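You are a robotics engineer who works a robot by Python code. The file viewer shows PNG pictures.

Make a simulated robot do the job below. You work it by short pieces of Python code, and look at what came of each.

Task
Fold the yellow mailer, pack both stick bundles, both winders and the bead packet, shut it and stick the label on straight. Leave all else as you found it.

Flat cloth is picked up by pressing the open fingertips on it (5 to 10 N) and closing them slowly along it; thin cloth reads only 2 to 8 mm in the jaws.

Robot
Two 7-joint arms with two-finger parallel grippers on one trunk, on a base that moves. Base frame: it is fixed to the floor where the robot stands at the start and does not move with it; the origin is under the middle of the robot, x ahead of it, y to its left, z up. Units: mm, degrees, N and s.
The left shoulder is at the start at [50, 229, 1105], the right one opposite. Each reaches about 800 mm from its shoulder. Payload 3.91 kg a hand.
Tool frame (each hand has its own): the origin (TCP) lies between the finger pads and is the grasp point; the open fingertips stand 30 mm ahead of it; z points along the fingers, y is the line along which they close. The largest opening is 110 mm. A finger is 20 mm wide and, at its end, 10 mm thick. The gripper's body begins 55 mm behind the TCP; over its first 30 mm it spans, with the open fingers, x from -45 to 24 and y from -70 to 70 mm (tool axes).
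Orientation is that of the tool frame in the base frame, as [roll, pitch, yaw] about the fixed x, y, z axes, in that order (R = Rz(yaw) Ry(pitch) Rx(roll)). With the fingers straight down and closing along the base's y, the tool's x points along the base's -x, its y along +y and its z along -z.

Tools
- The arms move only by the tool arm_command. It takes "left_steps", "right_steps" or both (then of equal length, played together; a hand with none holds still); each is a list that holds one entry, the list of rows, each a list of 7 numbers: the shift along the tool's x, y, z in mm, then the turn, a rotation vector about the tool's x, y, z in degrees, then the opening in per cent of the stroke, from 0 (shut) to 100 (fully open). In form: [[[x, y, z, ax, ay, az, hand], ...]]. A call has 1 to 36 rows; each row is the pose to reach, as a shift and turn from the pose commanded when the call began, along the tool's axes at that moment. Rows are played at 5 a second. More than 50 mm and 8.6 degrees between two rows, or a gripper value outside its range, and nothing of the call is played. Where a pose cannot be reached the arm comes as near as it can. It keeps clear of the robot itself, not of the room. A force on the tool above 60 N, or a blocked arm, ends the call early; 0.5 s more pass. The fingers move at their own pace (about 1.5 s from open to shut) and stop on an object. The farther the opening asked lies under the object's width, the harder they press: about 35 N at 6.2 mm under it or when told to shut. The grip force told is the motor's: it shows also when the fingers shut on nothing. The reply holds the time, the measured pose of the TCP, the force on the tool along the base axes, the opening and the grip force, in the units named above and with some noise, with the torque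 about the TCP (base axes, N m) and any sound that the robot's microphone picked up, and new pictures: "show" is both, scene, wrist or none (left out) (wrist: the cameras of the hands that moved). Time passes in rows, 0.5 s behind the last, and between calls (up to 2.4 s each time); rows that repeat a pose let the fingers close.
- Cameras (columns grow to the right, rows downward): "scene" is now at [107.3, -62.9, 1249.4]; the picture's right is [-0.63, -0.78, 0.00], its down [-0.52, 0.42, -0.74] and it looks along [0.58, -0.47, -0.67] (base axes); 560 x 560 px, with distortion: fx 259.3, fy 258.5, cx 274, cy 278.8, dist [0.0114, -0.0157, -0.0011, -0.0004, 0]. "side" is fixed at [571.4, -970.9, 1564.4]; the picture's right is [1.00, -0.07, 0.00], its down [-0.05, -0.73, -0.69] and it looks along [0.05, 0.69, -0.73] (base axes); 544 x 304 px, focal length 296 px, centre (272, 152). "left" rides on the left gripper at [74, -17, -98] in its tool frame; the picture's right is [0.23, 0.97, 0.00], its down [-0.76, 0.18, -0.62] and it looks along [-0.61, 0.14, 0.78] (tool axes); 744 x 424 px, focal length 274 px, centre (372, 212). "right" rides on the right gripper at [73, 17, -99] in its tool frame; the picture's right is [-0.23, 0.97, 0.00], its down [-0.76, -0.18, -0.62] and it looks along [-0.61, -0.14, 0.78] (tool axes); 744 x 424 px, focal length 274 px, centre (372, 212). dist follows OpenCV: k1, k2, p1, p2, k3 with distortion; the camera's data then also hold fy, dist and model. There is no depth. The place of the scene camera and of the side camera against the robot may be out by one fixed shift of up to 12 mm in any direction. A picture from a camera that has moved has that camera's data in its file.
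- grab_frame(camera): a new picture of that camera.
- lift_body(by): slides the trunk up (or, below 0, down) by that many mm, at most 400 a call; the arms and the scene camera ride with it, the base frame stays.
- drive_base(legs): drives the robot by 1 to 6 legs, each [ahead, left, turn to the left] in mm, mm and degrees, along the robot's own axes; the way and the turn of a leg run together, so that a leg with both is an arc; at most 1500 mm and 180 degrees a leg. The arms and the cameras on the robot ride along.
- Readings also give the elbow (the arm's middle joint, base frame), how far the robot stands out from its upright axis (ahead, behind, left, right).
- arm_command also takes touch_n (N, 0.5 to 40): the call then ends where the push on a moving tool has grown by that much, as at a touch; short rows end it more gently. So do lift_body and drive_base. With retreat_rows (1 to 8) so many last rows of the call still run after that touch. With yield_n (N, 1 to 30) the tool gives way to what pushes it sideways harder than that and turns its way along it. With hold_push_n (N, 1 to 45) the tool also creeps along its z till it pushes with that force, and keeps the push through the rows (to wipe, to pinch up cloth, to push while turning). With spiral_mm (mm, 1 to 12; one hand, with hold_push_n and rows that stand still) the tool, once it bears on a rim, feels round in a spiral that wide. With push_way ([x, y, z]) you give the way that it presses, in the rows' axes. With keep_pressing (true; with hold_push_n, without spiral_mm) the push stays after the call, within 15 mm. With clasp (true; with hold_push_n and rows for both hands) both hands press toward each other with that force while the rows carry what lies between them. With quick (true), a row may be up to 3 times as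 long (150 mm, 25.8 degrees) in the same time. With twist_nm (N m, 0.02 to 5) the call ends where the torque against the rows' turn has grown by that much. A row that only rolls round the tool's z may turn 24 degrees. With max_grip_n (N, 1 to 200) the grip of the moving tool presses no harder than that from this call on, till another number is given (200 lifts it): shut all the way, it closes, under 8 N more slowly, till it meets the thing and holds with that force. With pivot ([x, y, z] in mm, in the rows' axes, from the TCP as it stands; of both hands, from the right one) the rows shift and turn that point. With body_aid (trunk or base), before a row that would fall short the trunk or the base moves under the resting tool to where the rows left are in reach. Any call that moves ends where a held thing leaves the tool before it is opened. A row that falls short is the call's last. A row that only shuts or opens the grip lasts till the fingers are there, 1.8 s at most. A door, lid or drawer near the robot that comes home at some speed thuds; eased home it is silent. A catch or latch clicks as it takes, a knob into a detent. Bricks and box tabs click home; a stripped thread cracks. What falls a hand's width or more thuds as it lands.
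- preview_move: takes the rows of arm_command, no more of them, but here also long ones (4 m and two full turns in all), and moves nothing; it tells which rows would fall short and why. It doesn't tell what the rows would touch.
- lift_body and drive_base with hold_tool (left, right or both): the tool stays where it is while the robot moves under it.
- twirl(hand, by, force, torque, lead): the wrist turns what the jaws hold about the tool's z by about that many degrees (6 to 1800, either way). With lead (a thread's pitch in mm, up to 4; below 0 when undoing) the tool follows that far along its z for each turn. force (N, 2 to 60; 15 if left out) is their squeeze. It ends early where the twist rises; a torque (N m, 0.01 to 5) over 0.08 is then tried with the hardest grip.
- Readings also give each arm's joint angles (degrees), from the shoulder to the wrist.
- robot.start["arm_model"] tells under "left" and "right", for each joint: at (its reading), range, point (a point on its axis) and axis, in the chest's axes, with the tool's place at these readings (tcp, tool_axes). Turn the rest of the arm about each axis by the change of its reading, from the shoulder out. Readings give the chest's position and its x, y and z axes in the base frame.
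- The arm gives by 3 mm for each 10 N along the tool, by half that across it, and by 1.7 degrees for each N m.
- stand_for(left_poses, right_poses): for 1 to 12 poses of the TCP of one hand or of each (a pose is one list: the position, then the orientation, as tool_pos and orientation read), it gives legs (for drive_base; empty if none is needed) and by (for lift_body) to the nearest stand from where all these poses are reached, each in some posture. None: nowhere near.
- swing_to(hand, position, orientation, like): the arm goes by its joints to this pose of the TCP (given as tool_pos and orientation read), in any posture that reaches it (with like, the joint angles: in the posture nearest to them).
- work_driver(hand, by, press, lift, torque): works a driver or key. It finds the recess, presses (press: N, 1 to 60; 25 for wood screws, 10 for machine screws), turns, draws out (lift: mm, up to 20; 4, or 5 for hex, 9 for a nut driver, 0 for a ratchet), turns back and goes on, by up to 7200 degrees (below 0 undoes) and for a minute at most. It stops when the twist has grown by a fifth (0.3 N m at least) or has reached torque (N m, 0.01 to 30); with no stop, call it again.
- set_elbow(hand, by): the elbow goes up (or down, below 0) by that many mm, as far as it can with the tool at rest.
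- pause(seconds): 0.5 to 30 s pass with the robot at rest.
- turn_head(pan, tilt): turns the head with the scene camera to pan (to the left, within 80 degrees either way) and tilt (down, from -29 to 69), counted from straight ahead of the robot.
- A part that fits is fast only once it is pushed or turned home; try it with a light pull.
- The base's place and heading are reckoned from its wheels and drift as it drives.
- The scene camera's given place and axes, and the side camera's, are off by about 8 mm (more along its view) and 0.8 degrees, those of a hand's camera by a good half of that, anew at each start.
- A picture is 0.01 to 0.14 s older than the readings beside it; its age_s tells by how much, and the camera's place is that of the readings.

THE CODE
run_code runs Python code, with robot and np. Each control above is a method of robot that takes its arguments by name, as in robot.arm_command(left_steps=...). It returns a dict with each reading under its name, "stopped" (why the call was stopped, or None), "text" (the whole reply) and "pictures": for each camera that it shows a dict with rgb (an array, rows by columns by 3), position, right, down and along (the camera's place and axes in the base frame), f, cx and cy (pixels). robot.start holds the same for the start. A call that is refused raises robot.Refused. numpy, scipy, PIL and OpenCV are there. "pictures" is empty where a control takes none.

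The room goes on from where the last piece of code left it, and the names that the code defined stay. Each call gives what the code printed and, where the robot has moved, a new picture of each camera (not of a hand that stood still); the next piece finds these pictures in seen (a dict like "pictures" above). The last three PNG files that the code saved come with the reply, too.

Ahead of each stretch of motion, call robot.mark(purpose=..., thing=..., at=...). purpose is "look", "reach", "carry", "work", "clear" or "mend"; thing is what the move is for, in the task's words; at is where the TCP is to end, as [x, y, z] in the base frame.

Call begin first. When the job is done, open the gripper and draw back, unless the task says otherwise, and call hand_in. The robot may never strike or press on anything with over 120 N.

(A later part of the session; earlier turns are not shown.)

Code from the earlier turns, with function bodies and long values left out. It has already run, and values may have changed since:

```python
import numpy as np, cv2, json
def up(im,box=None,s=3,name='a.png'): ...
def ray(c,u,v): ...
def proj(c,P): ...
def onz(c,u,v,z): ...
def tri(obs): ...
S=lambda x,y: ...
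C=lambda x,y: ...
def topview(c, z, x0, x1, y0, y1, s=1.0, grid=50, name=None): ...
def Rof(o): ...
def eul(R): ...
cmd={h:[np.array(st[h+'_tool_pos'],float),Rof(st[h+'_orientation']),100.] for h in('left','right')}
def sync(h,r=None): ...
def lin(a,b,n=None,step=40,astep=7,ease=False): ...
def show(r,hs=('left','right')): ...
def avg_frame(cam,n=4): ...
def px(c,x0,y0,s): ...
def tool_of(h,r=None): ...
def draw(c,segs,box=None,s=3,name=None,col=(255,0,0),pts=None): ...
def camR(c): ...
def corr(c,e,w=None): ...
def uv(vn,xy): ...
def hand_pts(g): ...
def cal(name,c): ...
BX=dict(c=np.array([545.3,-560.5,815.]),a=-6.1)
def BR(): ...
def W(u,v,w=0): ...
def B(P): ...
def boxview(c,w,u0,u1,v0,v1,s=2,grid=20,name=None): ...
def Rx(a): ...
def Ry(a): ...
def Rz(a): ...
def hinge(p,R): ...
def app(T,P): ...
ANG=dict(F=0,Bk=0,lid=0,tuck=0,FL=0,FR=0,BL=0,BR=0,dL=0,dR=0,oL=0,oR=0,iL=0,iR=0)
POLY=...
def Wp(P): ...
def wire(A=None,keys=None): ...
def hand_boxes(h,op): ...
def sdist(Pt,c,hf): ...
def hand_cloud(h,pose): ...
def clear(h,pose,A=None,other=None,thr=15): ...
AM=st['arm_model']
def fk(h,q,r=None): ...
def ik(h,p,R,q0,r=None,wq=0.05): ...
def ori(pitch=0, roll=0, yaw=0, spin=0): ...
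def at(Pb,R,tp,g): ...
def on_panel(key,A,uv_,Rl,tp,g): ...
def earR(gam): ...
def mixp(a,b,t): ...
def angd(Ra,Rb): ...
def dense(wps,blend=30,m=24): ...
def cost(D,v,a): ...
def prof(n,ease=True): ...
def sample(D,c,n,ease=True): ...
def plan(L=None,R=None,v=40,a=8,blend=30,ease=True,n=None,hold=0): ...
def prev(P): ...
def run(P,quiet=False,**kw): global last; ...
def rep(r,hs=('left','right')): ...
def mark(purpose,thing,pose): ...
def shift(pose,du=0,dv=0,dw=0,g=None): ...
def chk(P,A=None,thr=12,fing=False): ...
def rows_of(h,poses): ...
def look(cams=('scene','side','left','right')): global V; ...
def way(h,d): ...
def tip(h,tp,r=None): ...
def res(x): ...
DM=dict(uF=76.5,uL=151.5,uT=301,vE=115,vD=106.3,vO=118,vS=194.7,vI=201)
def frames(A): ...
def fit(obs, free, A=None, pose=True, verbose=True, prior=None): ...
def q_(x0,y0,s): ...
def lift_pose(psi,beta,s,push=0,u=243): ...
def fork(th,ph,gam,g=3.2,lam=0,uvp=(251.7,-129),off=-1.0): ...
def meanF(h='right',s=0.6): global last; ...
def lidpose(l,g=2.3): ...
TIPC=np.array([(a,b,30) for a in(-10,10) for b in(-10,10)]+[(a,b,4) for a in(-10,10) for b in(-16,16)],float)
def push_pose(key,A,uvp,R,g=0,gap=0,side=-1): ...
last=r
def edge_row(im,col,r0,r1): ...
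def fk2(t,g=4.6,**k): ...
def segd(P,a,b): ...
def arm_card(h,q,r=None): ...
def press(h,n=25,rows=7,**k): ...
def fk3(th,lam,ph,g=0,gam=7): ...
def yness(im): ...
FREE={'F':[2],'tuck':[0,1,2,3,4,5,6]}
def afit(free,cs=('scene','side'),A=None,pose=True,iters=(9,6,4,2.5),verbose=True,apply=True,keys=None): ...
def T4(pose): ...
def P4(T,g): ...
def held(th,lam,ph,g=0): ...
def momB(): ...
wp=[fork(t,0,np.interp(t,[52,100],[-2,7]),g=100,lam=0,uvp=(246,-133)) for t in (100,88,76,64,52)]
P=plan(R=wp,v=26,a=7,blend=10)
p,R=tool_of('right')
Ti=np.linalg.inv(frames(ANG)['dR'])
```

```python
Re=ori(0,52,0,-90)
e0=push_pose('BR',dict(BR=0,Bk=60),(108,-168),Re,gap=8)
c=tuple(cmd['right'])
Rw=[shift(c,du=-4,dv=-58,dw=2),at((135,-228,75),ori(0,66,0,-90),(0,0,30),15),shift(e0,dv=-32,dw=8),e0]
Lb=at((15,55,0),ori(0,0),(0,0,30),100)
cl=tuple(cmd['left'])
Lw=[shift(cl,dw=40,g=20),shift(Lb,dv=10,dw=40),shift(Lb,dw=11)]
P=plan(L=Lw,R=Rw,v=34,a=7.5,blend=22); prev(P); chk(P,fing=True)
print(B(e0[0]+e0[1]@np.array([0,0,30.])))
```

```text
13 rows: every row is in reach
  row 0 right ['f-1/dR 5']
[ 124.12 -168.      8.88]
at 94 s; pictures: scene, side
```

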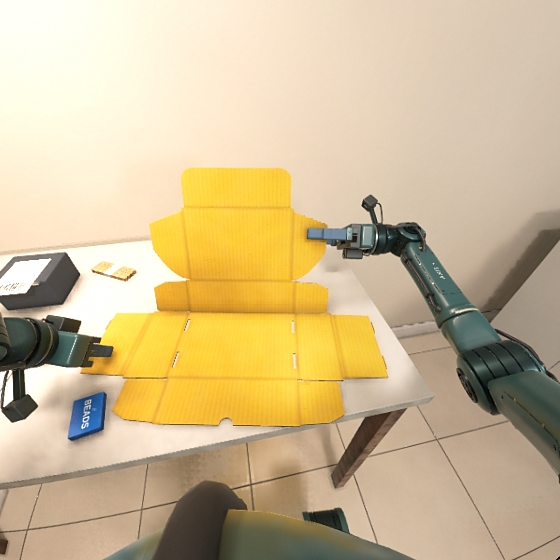

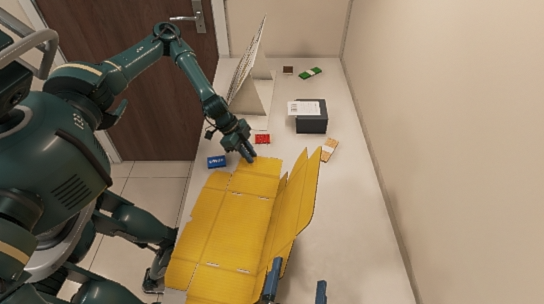

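```python
e0=push_pose('BR',dict(BR=0,Bk=62),(120,-168),Re,gap=7)
Rw=[shift(c,du=-4,dv=-58,dw=2),at((140,-228,80),ori(0,66,0,-90),(0,0,30),15),shift(e0,dv=-32,dw=8),e0]
P=plan(L=Lw,R=Rw,v=34,a=7.5,blend=22); prev(P); chk(P,fing=True)
print(B(e0[0]+e0[1]@np.array([0,0,30.])))
mark('reach','right rear ear of the mailer; left hand onto the base',e0)
r=run(P); print(tip('left',(0,55,30)),tip('left',(0,-55,30)))
mark('work','hold the mailer base down',Lb)
r=press('left',25,6); print(tip('left',(0,55,30)),tip('left',(0,-55,30)))
look(); afit(['Bk','lid','dR'])
draw(V['scene'],wire(),(60,140,440,440),4,'c.png'); draw(V['right'],wire(),None,2,'a.png');
```

```text
12 rows: every row is in reach
[ 128.13 -168.     21.82]
t 97.2 stopped: None
  | left joints allow a turn about the tool's z of: [50.0, -310.0]
  | right joints allow a turn about the tool's z of: [230.0, -100.0]
  left box [13.8 55.3 29.2] err [ -1.2   0.3 -11.8] 0.7 F [-0.9  2.   7. ] T [ 0.03  0.01 -0.05] op 108.9 gf 0.0 q [  96.   19. -110.   90.  -84.   73. -121.]
  right box [ 128.4 -194.5   42.4] err [ 0.3 -2.9  2.1] 0.2 F [ 0.2 -0.6  0.1] T [ 0.01  0.01 -0.04] op 0.0 gf 27.3 q [ 38.  38. -24.  80. -88.  82. -64.]
[ 13.3 110.3  -0.9] [13.5  0.3 -0.7]
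t 98.5 stopped: None
  | left_mean force: [-3.12, 5.43, 22.05]
  | left_still pressing with: 25
  | right_mean force: [0.04, 0.04, -0.01]
  | left joints allow a turn about the tool's z of: [50.0, -310.0]
  left box [13.7 55.3 29. ] err [0. 0. 0.] 0.0 F [-6.1  5.4 24.9] T [ 0.1   0.01 -0.03] op 108.9 gf 0.0 q [  96.   19. -110.   90.  -84.   73. -121.]
  right box [ 126.1 -194.5   41.7] err [-2.  -2.9  1.4] 0.2 F [-0.2  0.   0. ] T [-0.04  0.01 -0.03] op 0.0 gf 27.6 
[ 13.4 110.3  -1. ] [13.6  0.3 -1. ]
shift [ 0.3 -0.3] turn 0.03 {'Bk': 66.4, 'lid': 1.7, 'dR': -1.3} n 451 med 0.2
at 99 s; pictures: scene, right, left, side, c.png, a.png
```

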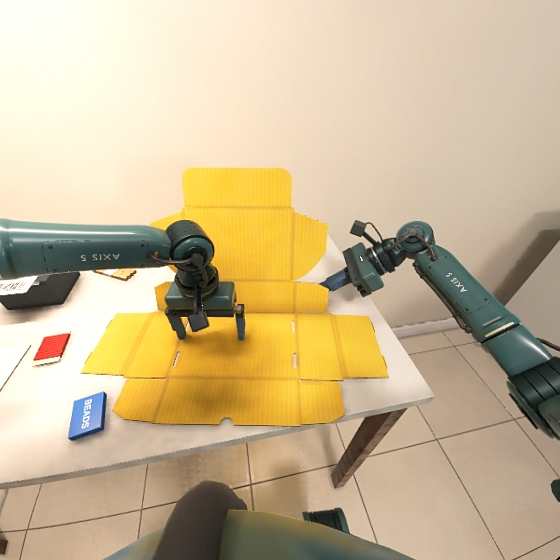

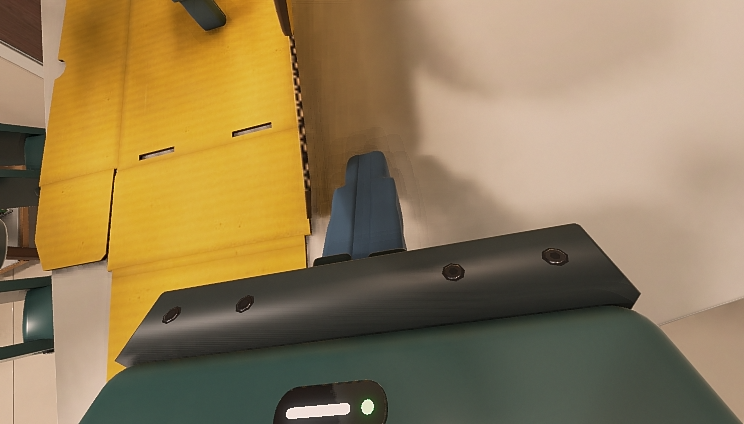

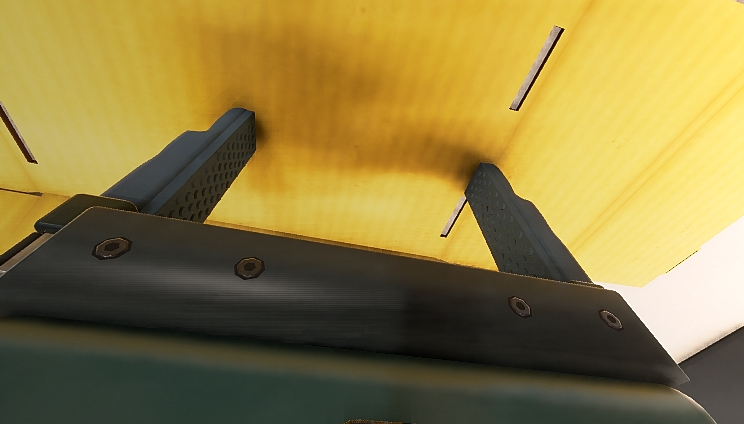

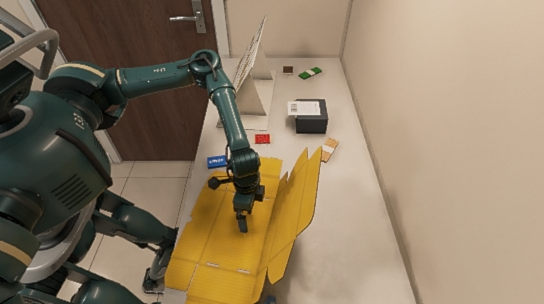

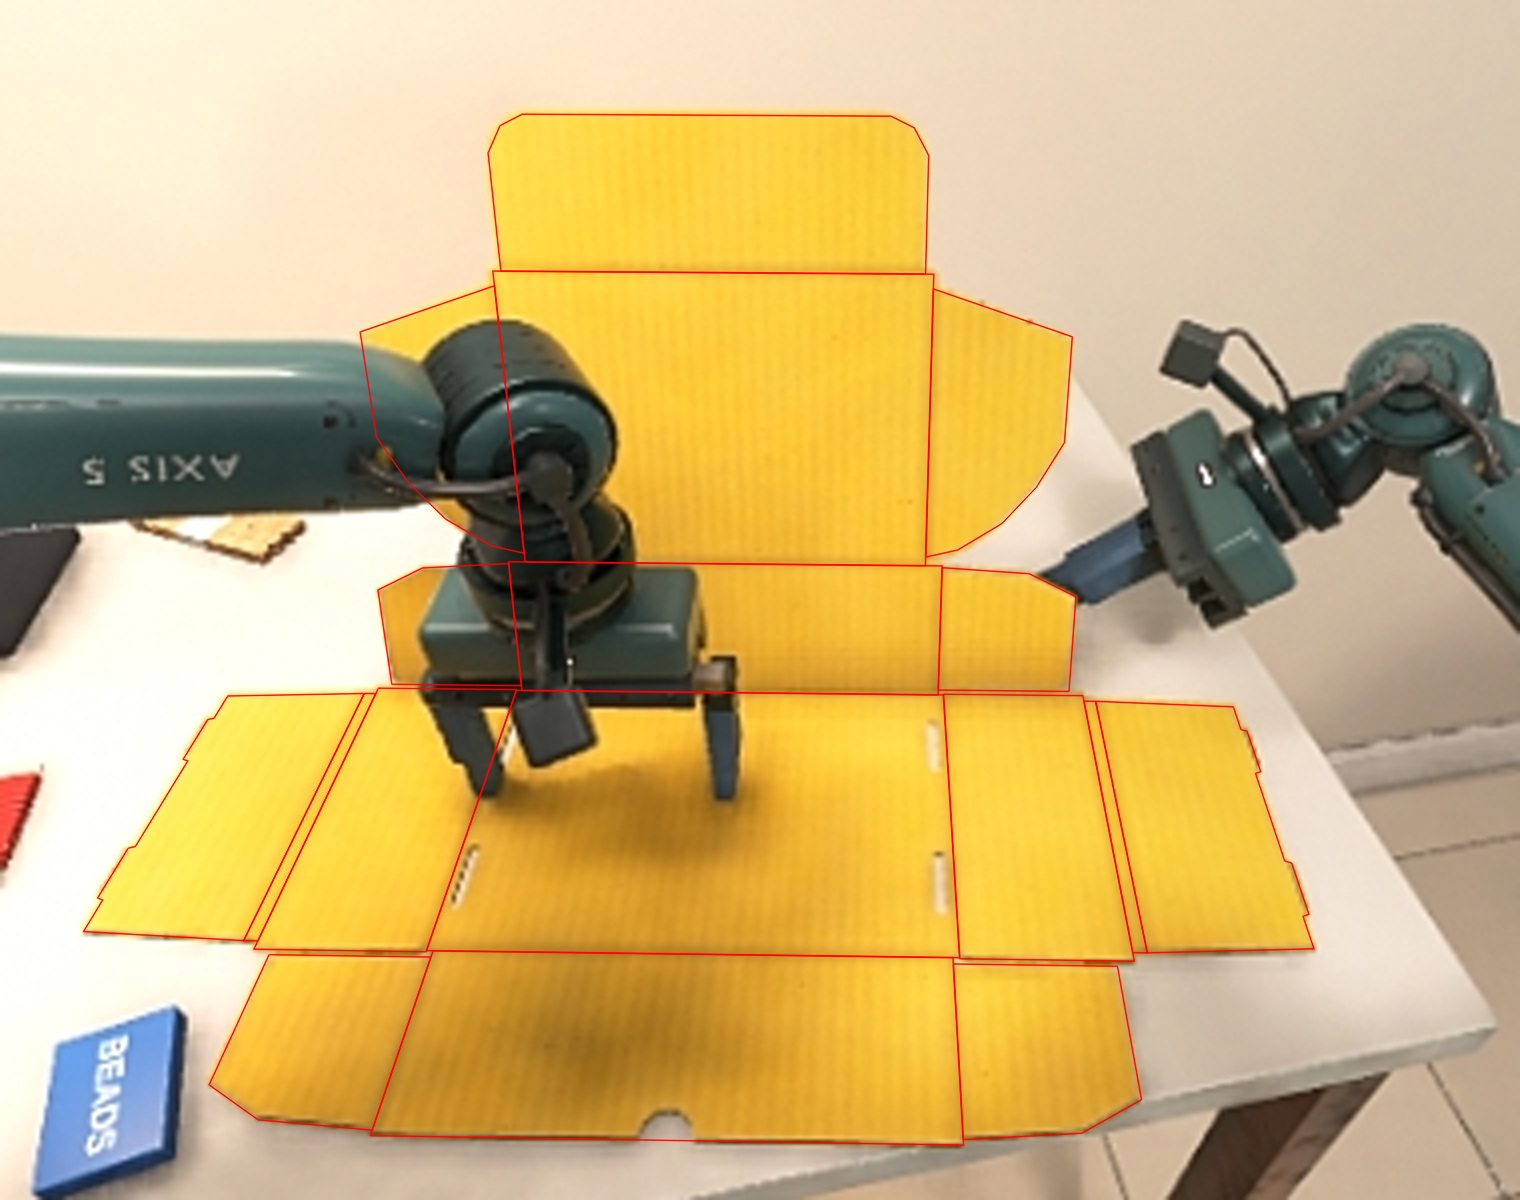

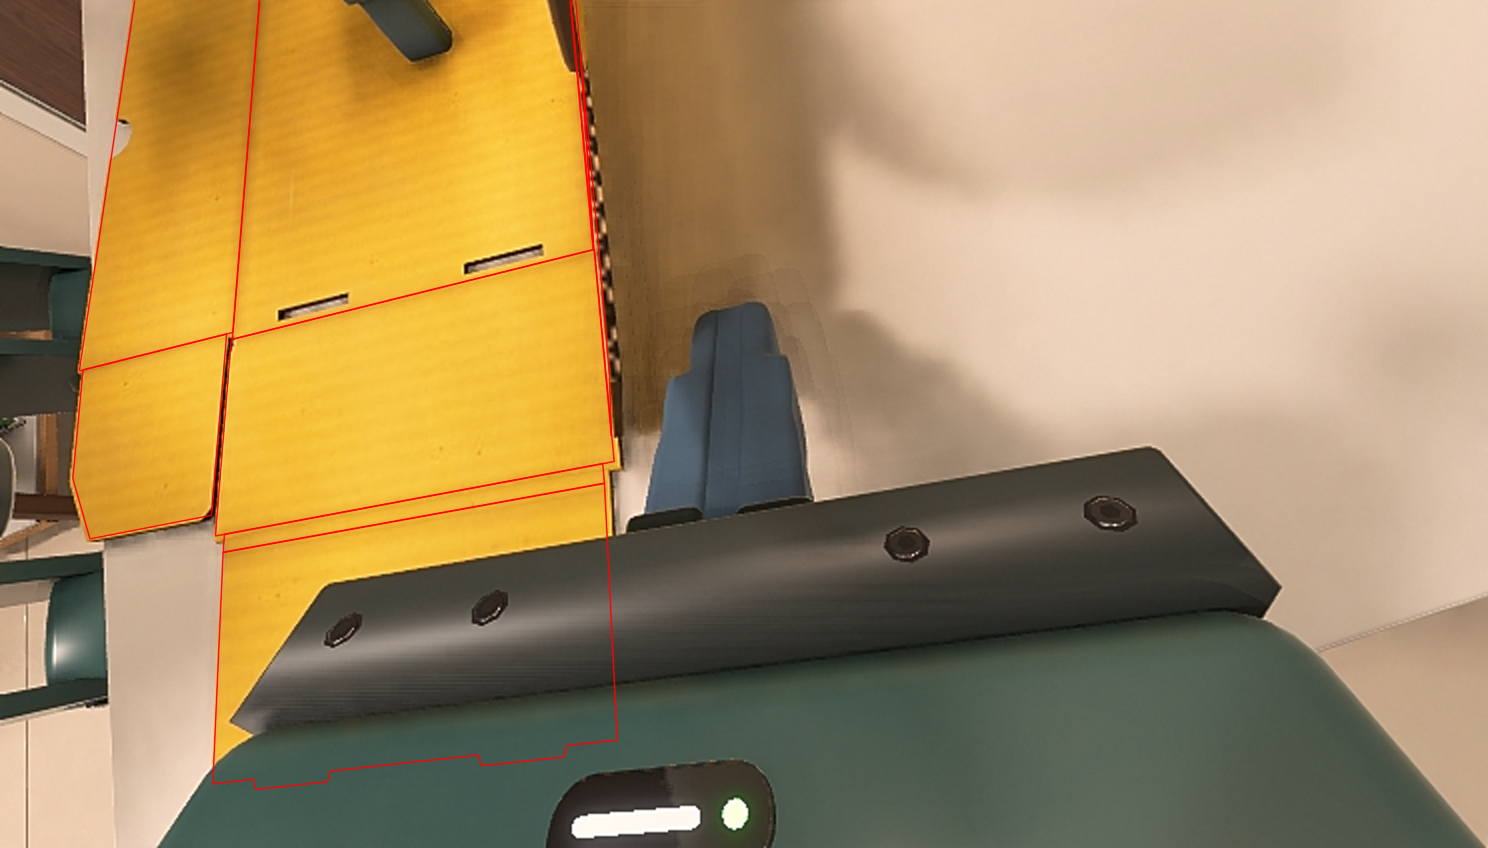

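```python
def press(h,n=25,rows=6,**k):
    r=run({h:[tuple(cmd[h])]*rows},hold_push_n=n,push_way=way(h,(0,0,-1)),keep_pressing=True,**k)
    cmd[h][0]=cmd[h][0]-np.array([0,0,0.48*n]); return r
cmd['left'][0]=cmd['left'][0]-np.array([0,0,12.])
sync('right')
def earp(ph,gap=0,Bk=68): return push_pose('BR',dict(BR=ph,Bk=Bk),(np.interp(ph,[0,60,130],[120,114,110]),-167),ori(0,52,np.interp(ph,[0,130],[0,-18]),-90),gap=gap)
phs=np.linspace(0,128,12)
wp=[earp(p) for p in phs]
for p,ph in zip(wp[::2]+wp[-1:],list(phs[::2])+[128]): print(round(ph),B(p[0]+p[1]@np.array([0,0,30.])).round(),clear('right',p,dict(BR=ph,Bk=70),tuple(cmd['left']),14))
P=plan(R=wp,v=17,a=7,blend=0); prev(P)
```

```text
0 [ 118. -167.   30.] ['g-1/BR 5']
23 [  90. -171.   39.] []
47 [  66. -163.   46.] []
70 [  50. -146.   51.] ['f-1/BR 4']
93 [  41. -123.   53.] ['f-1/BR 3', 'f+1/BR 5']
116 [  42. -100.   51.] ['f-1/BR 4', 'f+1/BR 3']
128 [ 45. -91.  49.] ['f+1/BR 2']
11 rows: every row is in reach
at 99 s; pictures: scene, side
```

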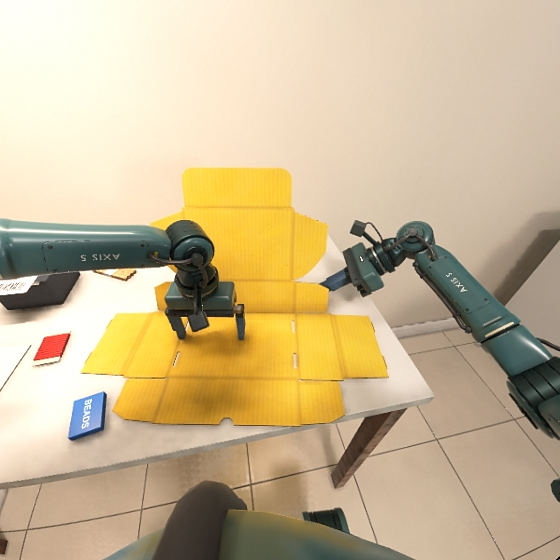

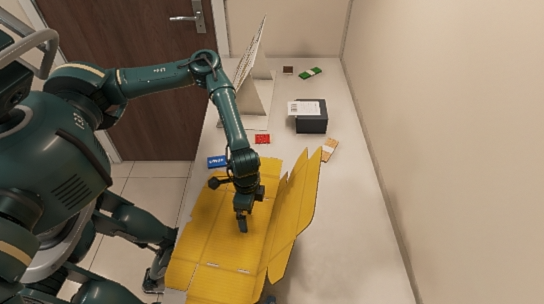

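```python
mark('work','fold the right rear ear of the mailer in',P['right'][-1])
r=run(P); meanF(s=1.0)
ANG.update(BR=125)
look(); afit(['Bk','lid','dR'],keys=[k for k in FREE if k!='BR'])
draw(V['scene'],wire(),(160,140,440,440),4,'c.png'); draw(V['right'],wire(),None,2,'a.png');
```

```text
t 101.7 stopped: None
  | left_still pressing with: 25
  | right joints allow a turn about the tool's z of: [220.0, -150.0]
  left box [13.4 55.6 29.1] err [ 0.  -0.1 12.1] 0.0 F [-4.7  5.  24.3] T [0.04 0.02 0.  ] op 108.9 gf 0.2 
  right box [  38.4 -112.1   67.9] err [0.1 1.2 0.6] 0.3 F [-1.7 -0.6  1.1] T [-0.01 -0.02 -0.03] op 0.0 gf 27.1 q [  25.   39.  -27.  116. -111.   66.  -22.]
mean F [ 0.01 -1.2   0.7 ] T [-0.02 -0.04 -0.05] op 0.0 27.3
shift [-0.  -0.1] turn -0.02 {'Bk': 76.2, 'lid': 2.0, 'dR': 0.7} n 399 med 0.21
at 103 s; pictures: scene, right, side, c.png, a.png
```

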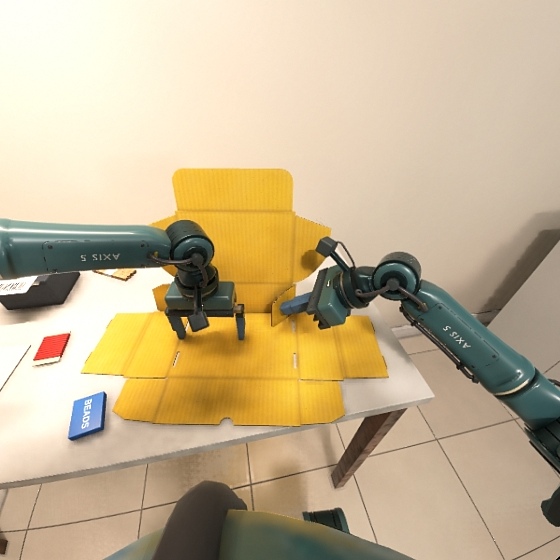

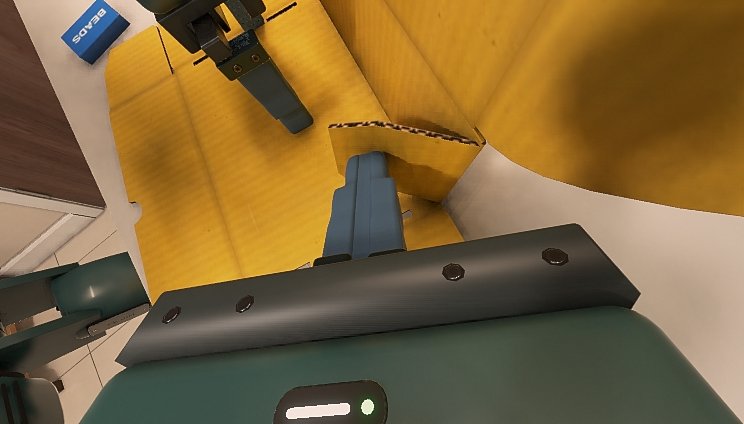

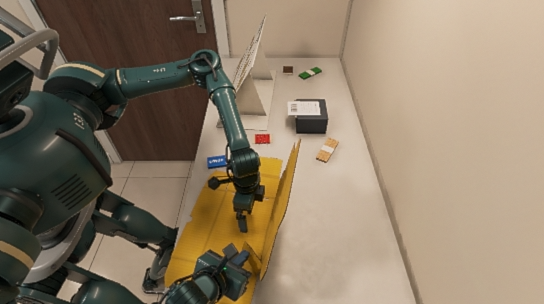

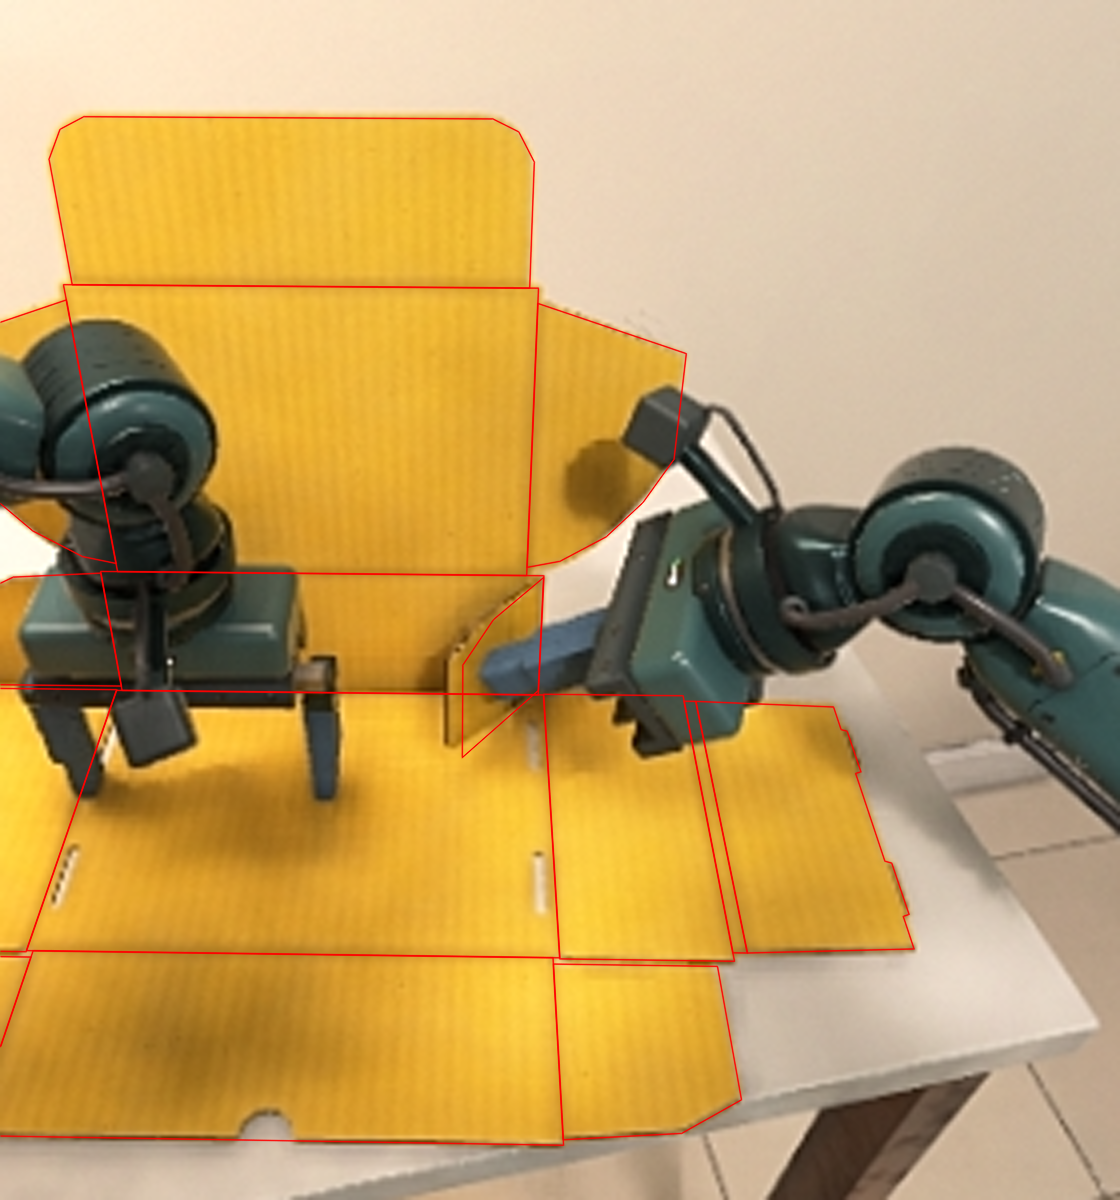

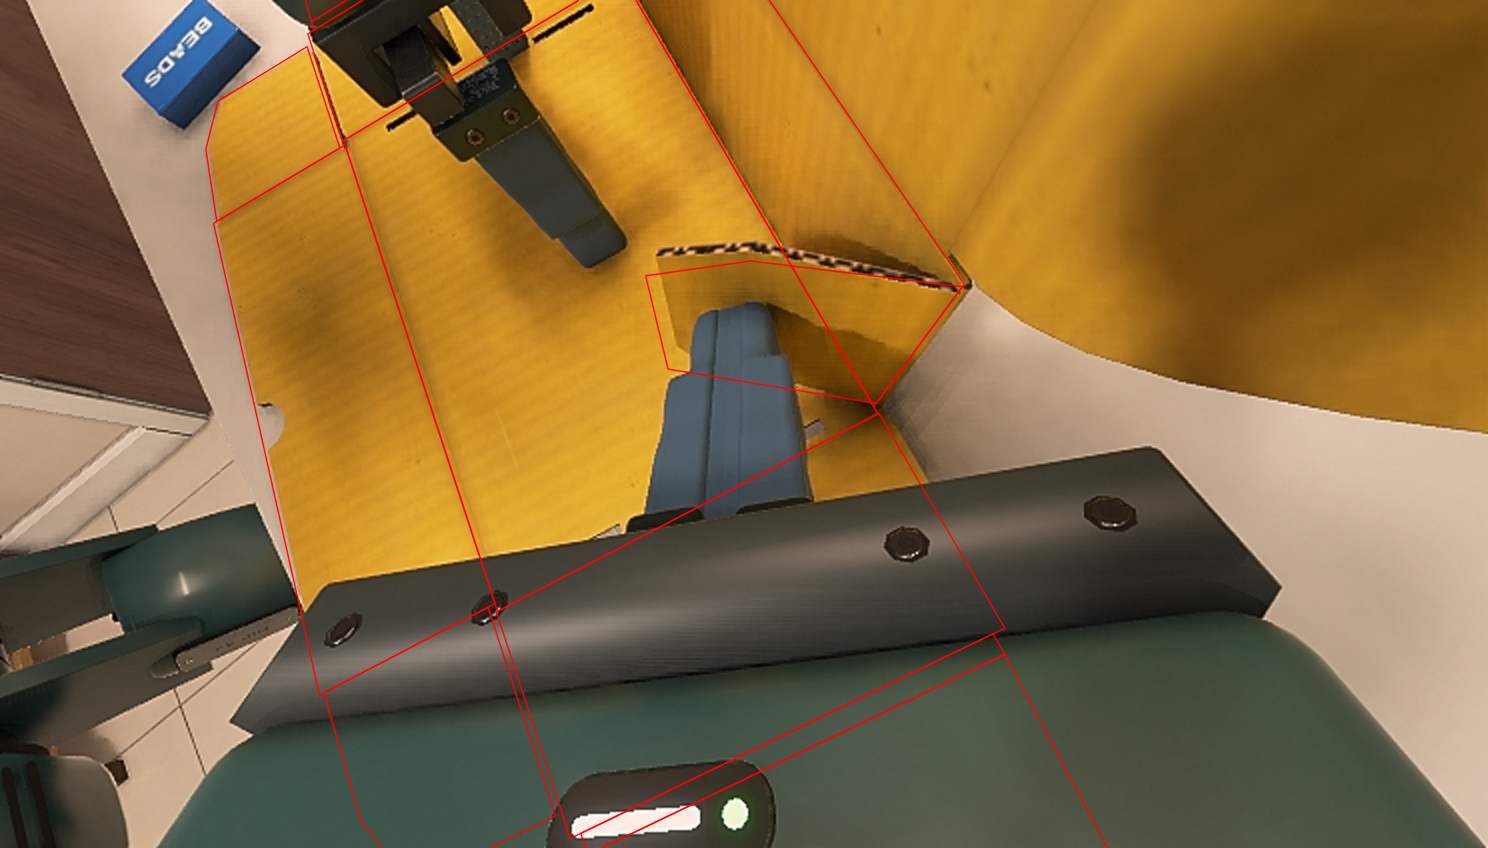

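```python
names=['sync','tool_of','tip','BR','W','B','frames','wire','ori','at','shift','on_panel','push_pose','earp','fork','plan','prev','chk','clear','run','press','way','mark','meanF','fk','ik','arm_card','cal','look','ray','proj','onz','tri','up','draw','topview','boxview','q_','fit','afit','corr']
print(BX,ANG,DM)
print({k:np.round(v,1).tolist() for k,v in POLY.items()} if isinstance(POLY,dict) else POLY)
print(cmd)
look()
print(V.keys())
```

```text
sync (h, r=None)
tool_of (h, r=None)
tip (h, tp, r=None)
BR ()
W (u, v, w=0)
B (P)
frames (A)
wire (A=None, keys=None)
ori (pitch=0, roll=0, yaw=0, spin=0)
at (Pb, R, tp, g)
shift (pose, du=0, dv=0, dw=0, g=None)
on_panel (key, A, uv_, Rl, tp, g)
push_pose (key, A, uvp, R, g=0, gap=0, side=-1)
earp (ph, gap=0, Bk=68)
fork (th, ph, gam, g=3.2, lam=0, uvp=(251.7, -129), off=-1.0)
prev (P)
chk (P, A=None, thr=12, fing=False)
clear (h, pose, A=None, other=None, thr=15)
run (P, quiet=False, **kw)
press (h, n=25, rows=6, **k)
way (h, d)
mark (purpose, thing, pose)
meanF (h='right', s=0.6)
fk (h, q, r=None)
ik (h, p, R, q0, r=None, wq=0.05)
arm_card (h, q, r=None)
cal (name, c)
look (cams=('scene', 'side', 'left', 'right'))
ray (c, u, v)
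proj (c, P)
onz (c, u, v, z)
tri (obs)
up (im, box=None, s=3, name='a.png')
draw (c, segs, box=None, s=3, name=None, col=(255, 0, 0), pts=None)
topview (c, z, x0, x1, y0, y1, s=1.0, grid=50, name=None)
boxview (c, w, u0, u1, v0, v1, s=2, grid=20, name=None)
q_ (x0, y0, s)
fit (obs, free, A=None, pose=True, verbose=True, prior=None)
afit (free, cs=('scene', 'side'), A=None, pose=True, iters=(9, 6, 4, 2.5), verbose=True, apply=True, keys=None)
corr (c, e, w=None)
{'c': array([ 510.7 , -548.09,  822.7 ]), 'a': np.float64(-15.58906787439973)} {'F': 0, 'Bk': np.float64(76.2473599784599), 'lid': np.float64(1.9744366342199098), 'tuck': 0, 'FL': 0, 'FR': 0, 'BL': 0, 'BR': 125, 'dL': 0, 'dR': np.float64(0.7065000658006144), 'oL': 0, 'oR': 0, 'iL': 0, 'iR': 0} {'uF': 76.5, 'uL': 151.5, 'uT': 301, 'vE': 115, 'vD': 106.3, 'vO': 118, 'vS': 194.7, 'vI': 201}
{'base': [[-76.2, -118.0], [76.2, -118.0], [76.2, 118.0], [-76.2, 118.0]], 'F': [[-76.2, -115.0], [-76.2, 115.0], [-152.4, 115.0], [-152.4, -115.0]], 'Bk': [[76.2, -115.0], [151.4, -115.0], [151.4, 115.0], [76.2, 115.0]], 'lid': [[151.4, -106.2], [300.8, -106.2], [300.8, 106.2], [151.4, 106.2]], 'tuck': [[300.8, -102.2], [353.9, -102.2], [365.7, -95.4], [370.6, -84.5], [370.6, 84.5], [365.7, 95.4], [353.9, 102.2], [300.8, 102.2]], 'BL': [[79.1, 115.0], [79.1, 186.8], [134.7, 186.8], [147.4, 161.2], [150.4, 115.0]], 'FL': [[-79.1, 115.0], [-79.1, 186.8], [-134.7, 186.8], [-147.4, 161.2], [-150.4, 115.0]], 'dL': [[156.3, 106.2], [160.2, 122.9], [175.0, 145.5], [194.6, 162.2], [218.2, 175.0], [271.3, 175.0], [293.9, 106.2]], 'oL': [[-76.7, 118.0], [76.7, 118.0], [76.7, 194.6], [-76.7, 194.6]], 'sL': [[-72.7, 194.6], [72.7, 194.6], [72.7, 201.0], [-72.7, 201.0]], 'iL': [[-72.7, 201.0], [72.7, 201.0], [69.8, 275.2], [54.1, 275.2], [53.1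, 278.2], [26.5, 278.2], [25.6, 275.2], [-25.6, 275.2], [-26.5, 278.2], [-53.1, 278.2], [-54.1, 275.2], [-69.8, 275.2]], 'BR': [[79.1, -115.0], [79.1, -186.8], [134.7, -186.8], [147.4, -161.2], [150.4, -115.0]], 'FR': [[-79.1, -115.0], [-79.1, -186.8], [-134.7, -186.8], [-147.4, -161.2], [-150.4, -115.0]], 'dR': [[156.3, -106.2], [160.2, -122.9], [175.0, -145.5], [194.6, -162.2], [218.2, -175.0], [271.3, -175.0], [293.9, -106.2]], 'oR': [[-76.7, -118.0], [76.7, -118.0], [76.7, -194.6], [-76.7, -194.6]], 'sR': [[-72.7, -194.6], [72.7, -194.6], [72.7, -201.0], [-72.7, -201.0]], 'iR': [[-72.7, -201.0], [72.7, -201.0], [69.8, -275.2], [54.1, -275.2], [53.1, -278.2], [26.5, -278.2], [25.6, -275.2], [-25.6, -275.2], [-26.5, -278.2], [-53.1, -278.2], [-54.1, -275.2], [-69.8, -275.2]]}
{'left': [array([ 538.6, -498. ,  839.7]), array([[-0.96,  0.27, -0.01],
       [ 0.27,  0.96,  0.  ],
       [ 0.01,  0.  , -1.  ]]), np.float64(100.0)], 'right': [array([ 517.15, -667.43,  889.97]), array([[ 0.34,  0.84,  0.43],
       [ 0.51, -0.55,  0.66],
       [ 0.79,  0.  , -0.62]]), np.float64(0.0)]}
dict_keys(['scene', 'side', 'left', 'right'])
at 103 s; pictures: none, as the robot has not moved
```

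```python
up(V['scene']['rgb'],None,2,'a.png'); up(V['side']['rgb'],None,2,'b.png'); up(V['right']['rgb'],None,1.5,'c.png')
print(last['text'])
```

```text
time: 102.7
left_tool_pos: [538.6, -498.1, 851.8]
left_orientation: [180.0, -0.4, 164.5]
left_wrist_force: [-3.3, 5.0, 23.4]
left_mean force: [-3.52, 5.66, 23.94]
left_still pressing with: 25
left_ft_torque: [0.07, 0.01, 0.01]
left_opening: 108.9
left_gripper_force: 0.1
left_joint angles: [95.7, 19.0, -109.6, 90.0, -83.9, 72.6, -120.9]
left_elbow: [445.4, -229.7, 1131.6]
right_tool_pos: [517.5, -666.3, 890.5]
right_orientation: [179.6, -51.8, 57.0]
right_wrist_force: [-0.1, -1.1, 0.4]
right_mean force: [-0.31, -1.16, 0.7]
right_ft_torque: [-0.03, -0.03, -0.05]
right_opening: 0.0
right_gripper_force: 27.3
right_joint angles: [25.2, 39.1, -26.9, 115.9, -111.0, 65.9, -21.6]
right_elbow: [200.6, -938.8, 892.9]
trunk travel left (down, up): [-328.0, 175.0]
robot x, y, heading: [75.1, -506.5, -5.5]
stands out: [514.0, 295.0, 379.0, 491.0]
chest position: [68.2, -506.5, 1109.6]
chest axes: [[0.9955, -0.0951, 0.0023], [0.0951, 0.9955, -0.0002], [-0.0023, 0.0004, 1.0]]
head pan, tilt: [-9.9, 42.0]
at 103 s; pictures: a.png, b.png, c.png
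```

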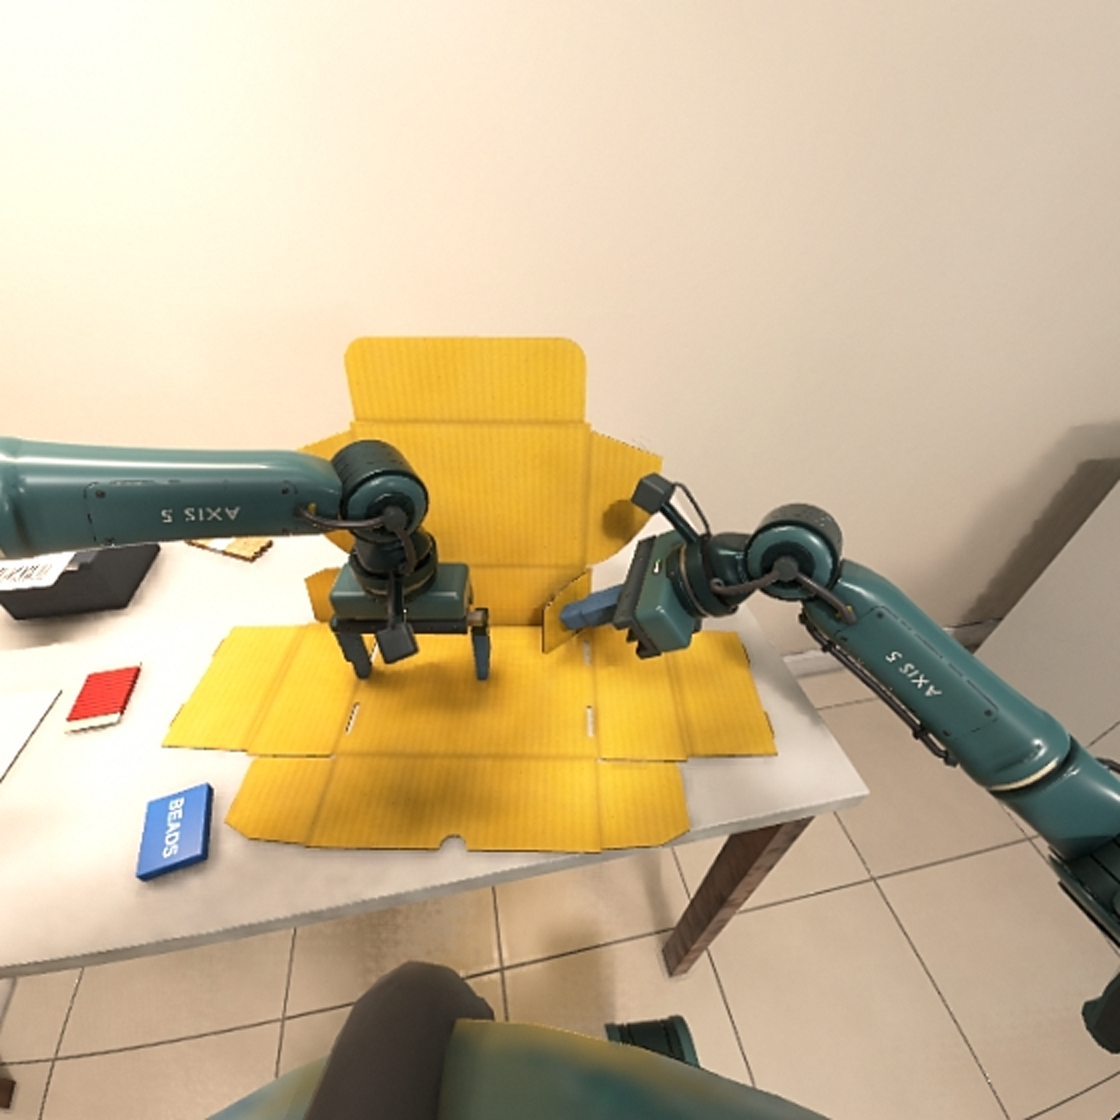

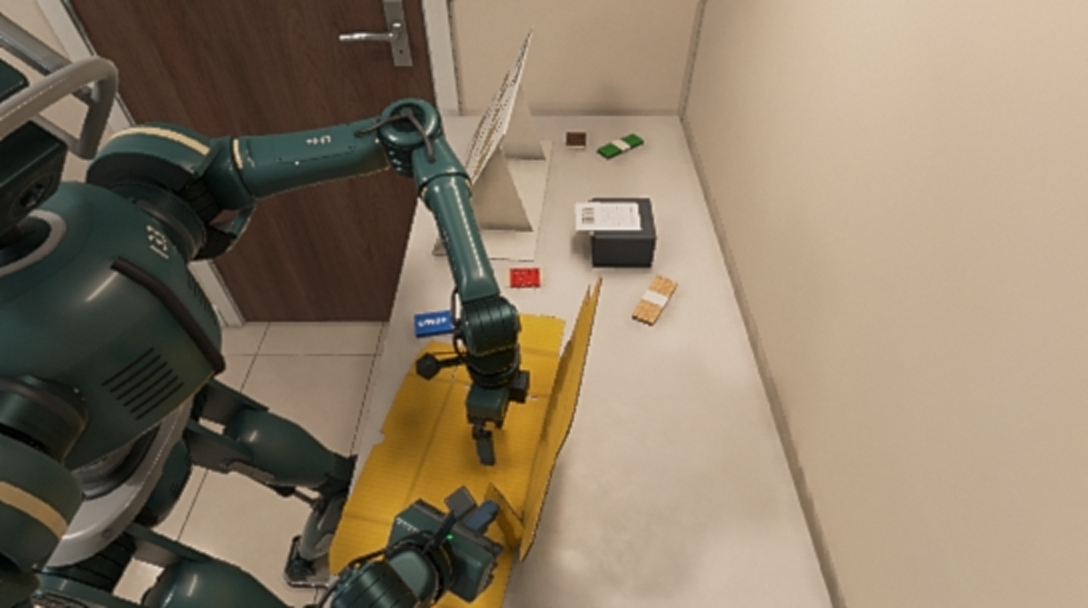

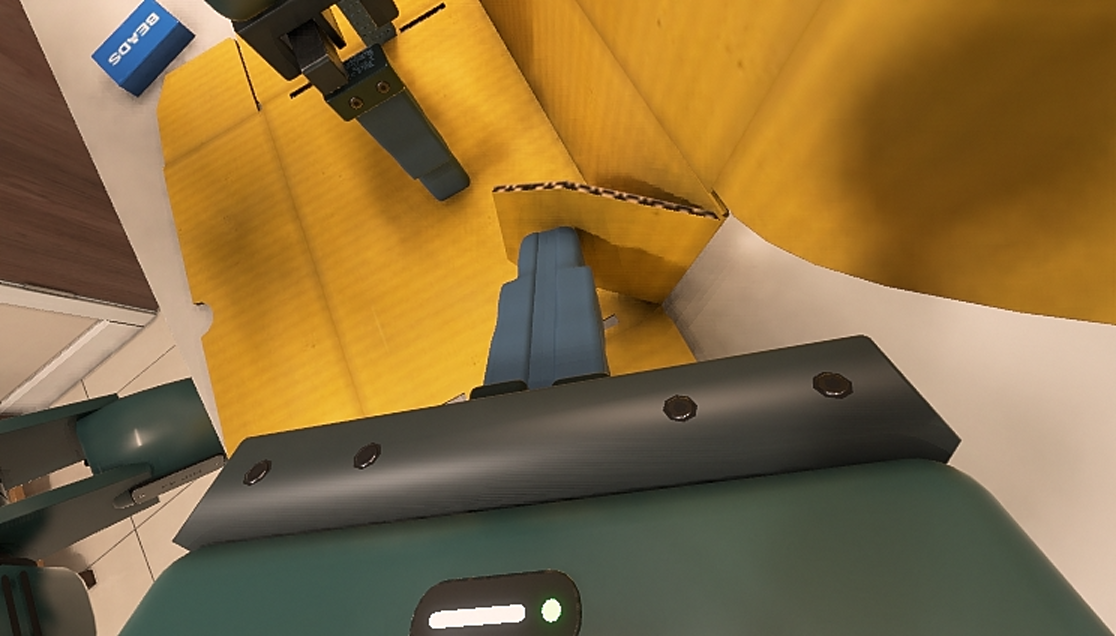

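```python
boxview(V['scene'],0,-230,130,-380,320,s=2,grid=20,name='a.png')
print(TIPC)
for p in [(320,-851,820),(341,-518,820),(706,-873,820),(427,-299,820)]: print(p,B(p).round())
print(AM['right']['range'],AM['left']['range'])
```

```text
[[-10. -10.  30.]
 [-10.  10.  30.]
 [ 10. -10.  30.]
 [ 10.  10.  30.]
 [-10. -16.   4.]
 [-10.  16.   4.]
 [ 10. -16.   4.]
 [ 10.  16.   4.]]
(320, -851, 820) [-102. -343.   -3.]
(341, -518, 820) [-172.  -17.   -3.]
(706, -873, 820) [ 275. -260.   -3.]
(427, -299, 820) [-148.  217.   -3.]
[[-66.0, 170.0], [-23.0, 147.0], [-147.0, 147.0], [2.0, 144.0], [-164.0, 164.0], [-115.0, 115.0], [-172.0, 172.0]] [[-66.0, 170.0], [-23.0, 147.0], [-147.0, 147.0], [2.0, 144.0], [-164.0, 164.0], [-115.0, 115.0], [-172.0, 172.0]]
at 103 s; pictures: a.png
```

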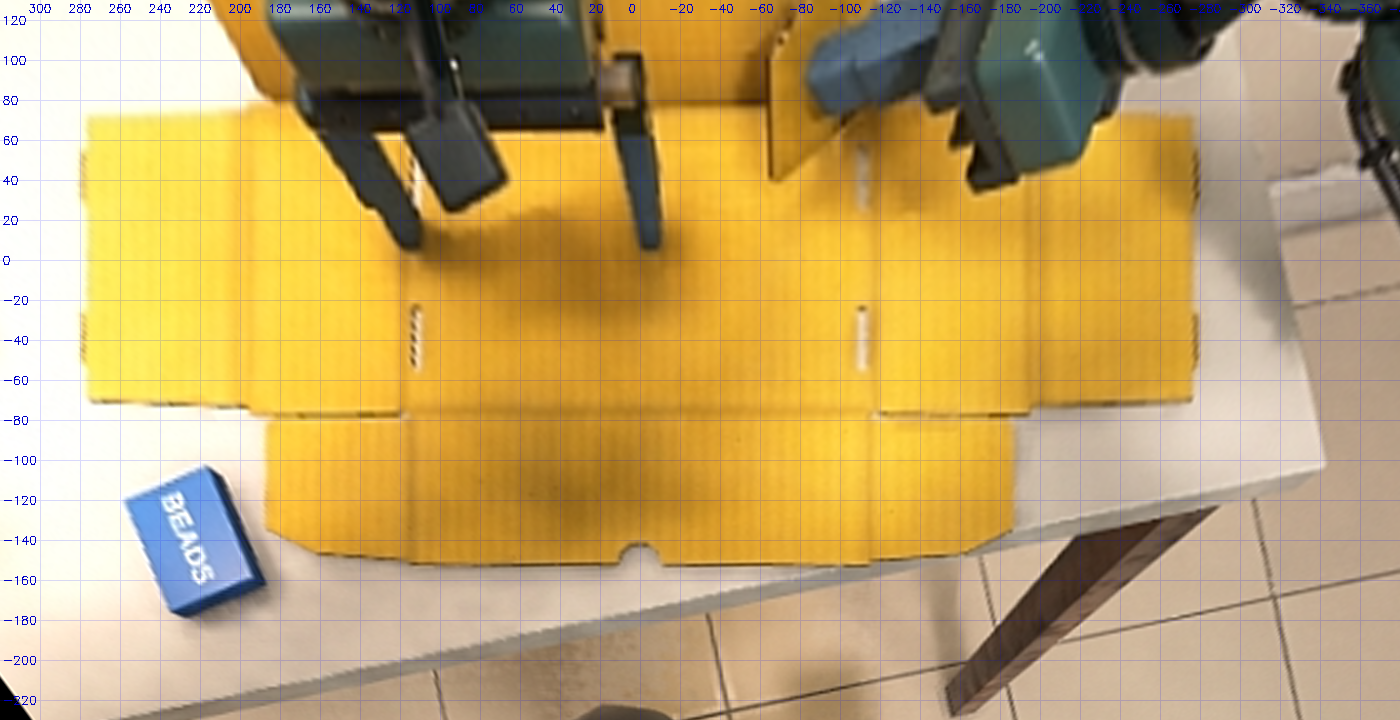

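```python
def fake(dz=0,dx=0,dy=0):
    r=dict(last); r['chest position']=list(np.array(last['chest position'])+[dx,dy,dz]); return r
qR=np.array(last['right_joint angles']); qL=np.array(last['left_joint angles'])
def follow(h,poses,q,r=None,pr=True):
    out=[]
    for p in poses:
        q,e=ik(h,p[0],p[1],q,r); out.append((q,e))
    if pr:
        for (q,e),p in zip(out,poses): print(B(p[0]).round(),q.round(),round(e,1),'elbow',fk(h,q,r)[2][3].round(),arm_card(h,q,r) if h=='left' else '')
    return out
for dz in (0,90,140):
    for (ro,ya) in ((55,-42),(62,-30)):
        print('dz',dz,ro,ya)
        Rs=ori(0,ro,ya,-90)
        ps=[tuple(cmd['right']),at((-50,-190,60),mixp(tuple(cmd['right']),(cmd['right'][0],Rs,0),.4)[1],(0,0,30),0),at((-150,-200,40),Rs,(0,0,30),0),at((-145,-190,-15),Rs,(0,0,30),0)]
        follow('right',ps,qR,fake(dz))
print([np.linalg.norm(a-b).round() for a,b in zip(fk('right',qR)[2][:-1],fk('right',qR)[2][1:])],np.linalg.norm(fk('right',qR)[2][5]-fk('right',qR)[0]))
```

```text
dz 0 55 -42
[  38. -113.   67.] [  25.   39.  -27.  116. -111.   66.  -22.] 0.0 elbow [ 198. -939.  895.] 
[ -61. -211.   78.] [ -14.   42.   10.  141. -110.   68.  -21.] 0.1 elbow [  39. -944.  883.] 
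[-166. -218.   57.] [-48.  18.  23. 143. -98.  56. -55.] 59.0 elbow [-118. -823.  900.] 
[-161. -208.    2.] [ -49.    9.   13.  143. -118.   53.  -54.] 26.5 elbow [-126. -773.  895.] 
dz 0 62 -30
[  38. -113.   67.] [  25.   39.  -27.  116. -111.   66.  -22.] 0.0 elbow [ 198. -939.  895.] 
[ -60. -213.   77.] [ -15.   41.   11.  138. -103.   68.  -30.] 0.1 elbow [  37. -941.  882.] 
[-163. -223.   54.] [-46.  19.  25. 143. -92.  63. -61.] 28.4 elbow [-109. -831.  895.] 
[-158. -213.   -1.] [ -47.   14.   17.  143. -108.   59.  -61.] 0.0 elbow [-117. -799.  892.] 
dz 90 55 -42
[  38. -113.   67.] [  17.   37.  -30.  107. -113.   56.  -33.] 0.0 elbow [ 169. -926.  963.] 
[ -61. -211.   78.] [ -23.   46.   -1.  131. -114.   49.  -31.] 0.1 elbow [  12. -955.  993.] 
[-166. -218.   57.] [ -55.   27.    5.  143. -132.   35.  -35.] 2.9 elbow [-131. -861. 1026.] 
[-161. -208.    2.] [ -50.   25.   -2.  133. -134.   31.  -40.] 0.0 elbow [-118. -850. 1004.] 
dz 90 62 -30
[  38. -113.   67.] [  17.   37.  -30.  107. -113.   56.  -33.] 0.0 elbow [ 169. -926.  963.] 
[ -60. -213.   77.] [ -22.   47.   -1.  128. -104.   48.  -42.] 0.1 elbow [  14. -959.  996.] 
[-163. -223.   54.] [ -54.   36.    8.  136. -100.   33.  -63.] 0.1 elbow [-111. -903. 1036.] 
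[-158. -213.   -1.] [-47.  32.   0. 126. -98.  32. -72.] 0.0 elbow [ -98. -885. 1006.] 
dz 140 55 -42
[  38. -113.   67.] [  14.   35.  -32.  101. -112.   50.  -41.] 0.0 elbow [ 161. -915. 1002.] 
[ -61. -211.   78.] [ -22.   48.   -9.  124. -113.   39.  -37.] 0.1 elbow [  14. -959. 1046.] 
[-166. -218.   57.] [ -53.   29.   -1.  134. -132.   28.  -38.] 0.1 elbow [-121. -867. 1068.] 
[-161. -208.    2.] [ -46.   28.   -8.  123. -131.   22.  -43.] 0.0 elbow [-101. -866. 1045.] 
dz 140 62 -30
[  38. -113.   67.] [  14.   35.  -32.  101. -112.   50.  -41.] 0.0 elbow [ 161. -915. 1002.] 
[ -60. -213.   77.] [ -21.   49.  -10.  120. -101.   39.  -50.] 0.1 elbow [  20. -966. 1051.] 
[-163. -223.   54.] [ -39.   67.  -26.  127. -109.   -5.  -43.] 0.3 elbow [    3. -1014.  1139.] 
[-158. -213.   -1.] [ -21.   63.  -46.  115. -120.   -9.  -34.] 0.2 elbow [   28. -1003.  1101.] 
[np.float64(64.0), np.float64(93.0), np.float64(218.0), np.float64(98.0), np.float64(204.0), np.float64(55.0)] 190.00688816953573
at 103 s; pictures: none, as the robot has not moved
```

```python
Rs=ori(0,62,-30,-90)
Rw_=[earp(115,1,74),earp(95,2,72),earp(72,4,70),at((-25,-165,62),ori(0,55,-14,-90),(0,0,30),0),at((-105,-210,50),ori(0,60,-24,-90),(0,0,30),0)]
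PR=plan(R=Rw_,v=20,a=4,blend=25)['right']; n=len(PR); print(n,[B(p[0]+p[1]@[0,0,30]).round().tolist() for p in PR])
k0=next(i for i,p in enumerate(PR) if B(p[0]+p[1]@[0,0,30])[0]<-5); print(k0)
L0=tuple(cmd['left']); 
def with_cmd(h,pose,f):
    s=cmd[h]; cmd[h]=list(pose)
    try: return f()
    finally: cmd[h]=s
Ld=shift(L0,0,-100,4)
m=max(n-k0,10)
PL=[L0]*k0+plan(L=[shift(L0,0,-10,4),Ld],n=m,v=40,blend=5)['left']
PR=PR+[PR[-1]]*(len(PL)-len(PR))
c0=BX['c'].copy()
for i,(l,r_) in enumerate(zip(PL,PR)):
    d=l[0]-L0[0]; d[2]=0; BX['c']=c0+d
    print(i,d.round(),[x for x in clear('right',r_,dict(BR=max(65,130-14*i),Bk=70),l,15)])
BX['c']=c0
P={'left':PL,'right':PR}; prev(P)
```

```text
14 [[41.0, -97.0, 48.0], [37.0, -111.0, 48.0], [40.0, -129.0, 50.0], [41.0, -146.0, 51.0], [25.0, -153.0, 54.0], [7.0, -157.0, 56.0], [-10.0, -162.0, 59.0], [-27.0, -168.0, 60.0], [-43.0, -175.0, 59.0], [-59.0, -184.0, 57.0], [-74.0, -193.0, 55.0], [-90.0, -201.0, 52.0], [-100.0, -207.0, 51.0], [-105.0, -210.0, 50.0]]
6
0 [0. 0. 0.] []
1 [0. 0. 0.] []
2 [0. 0. 0.] []
3 [0. 0. 0.] []
4 [0. 0. 0.] []
5 [0. 0. 0.] []
6 [-1. -4.  0.] []
7 [ -4. -14.   0.] []
8 [ -7. -25.   0.] []
9 [-10. -37.   0.] []
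10 [-14. -49.   0.] []
11 [-17. -61.   0.] []
12 [-20. -73.   0.] []
13 [-24. -84.   0.] []
14 [-26. -93.   0.] []
15 [-27. -96.   0.] []
16 rows: every row is in reach
at 103 s; pictures: scene, side
```

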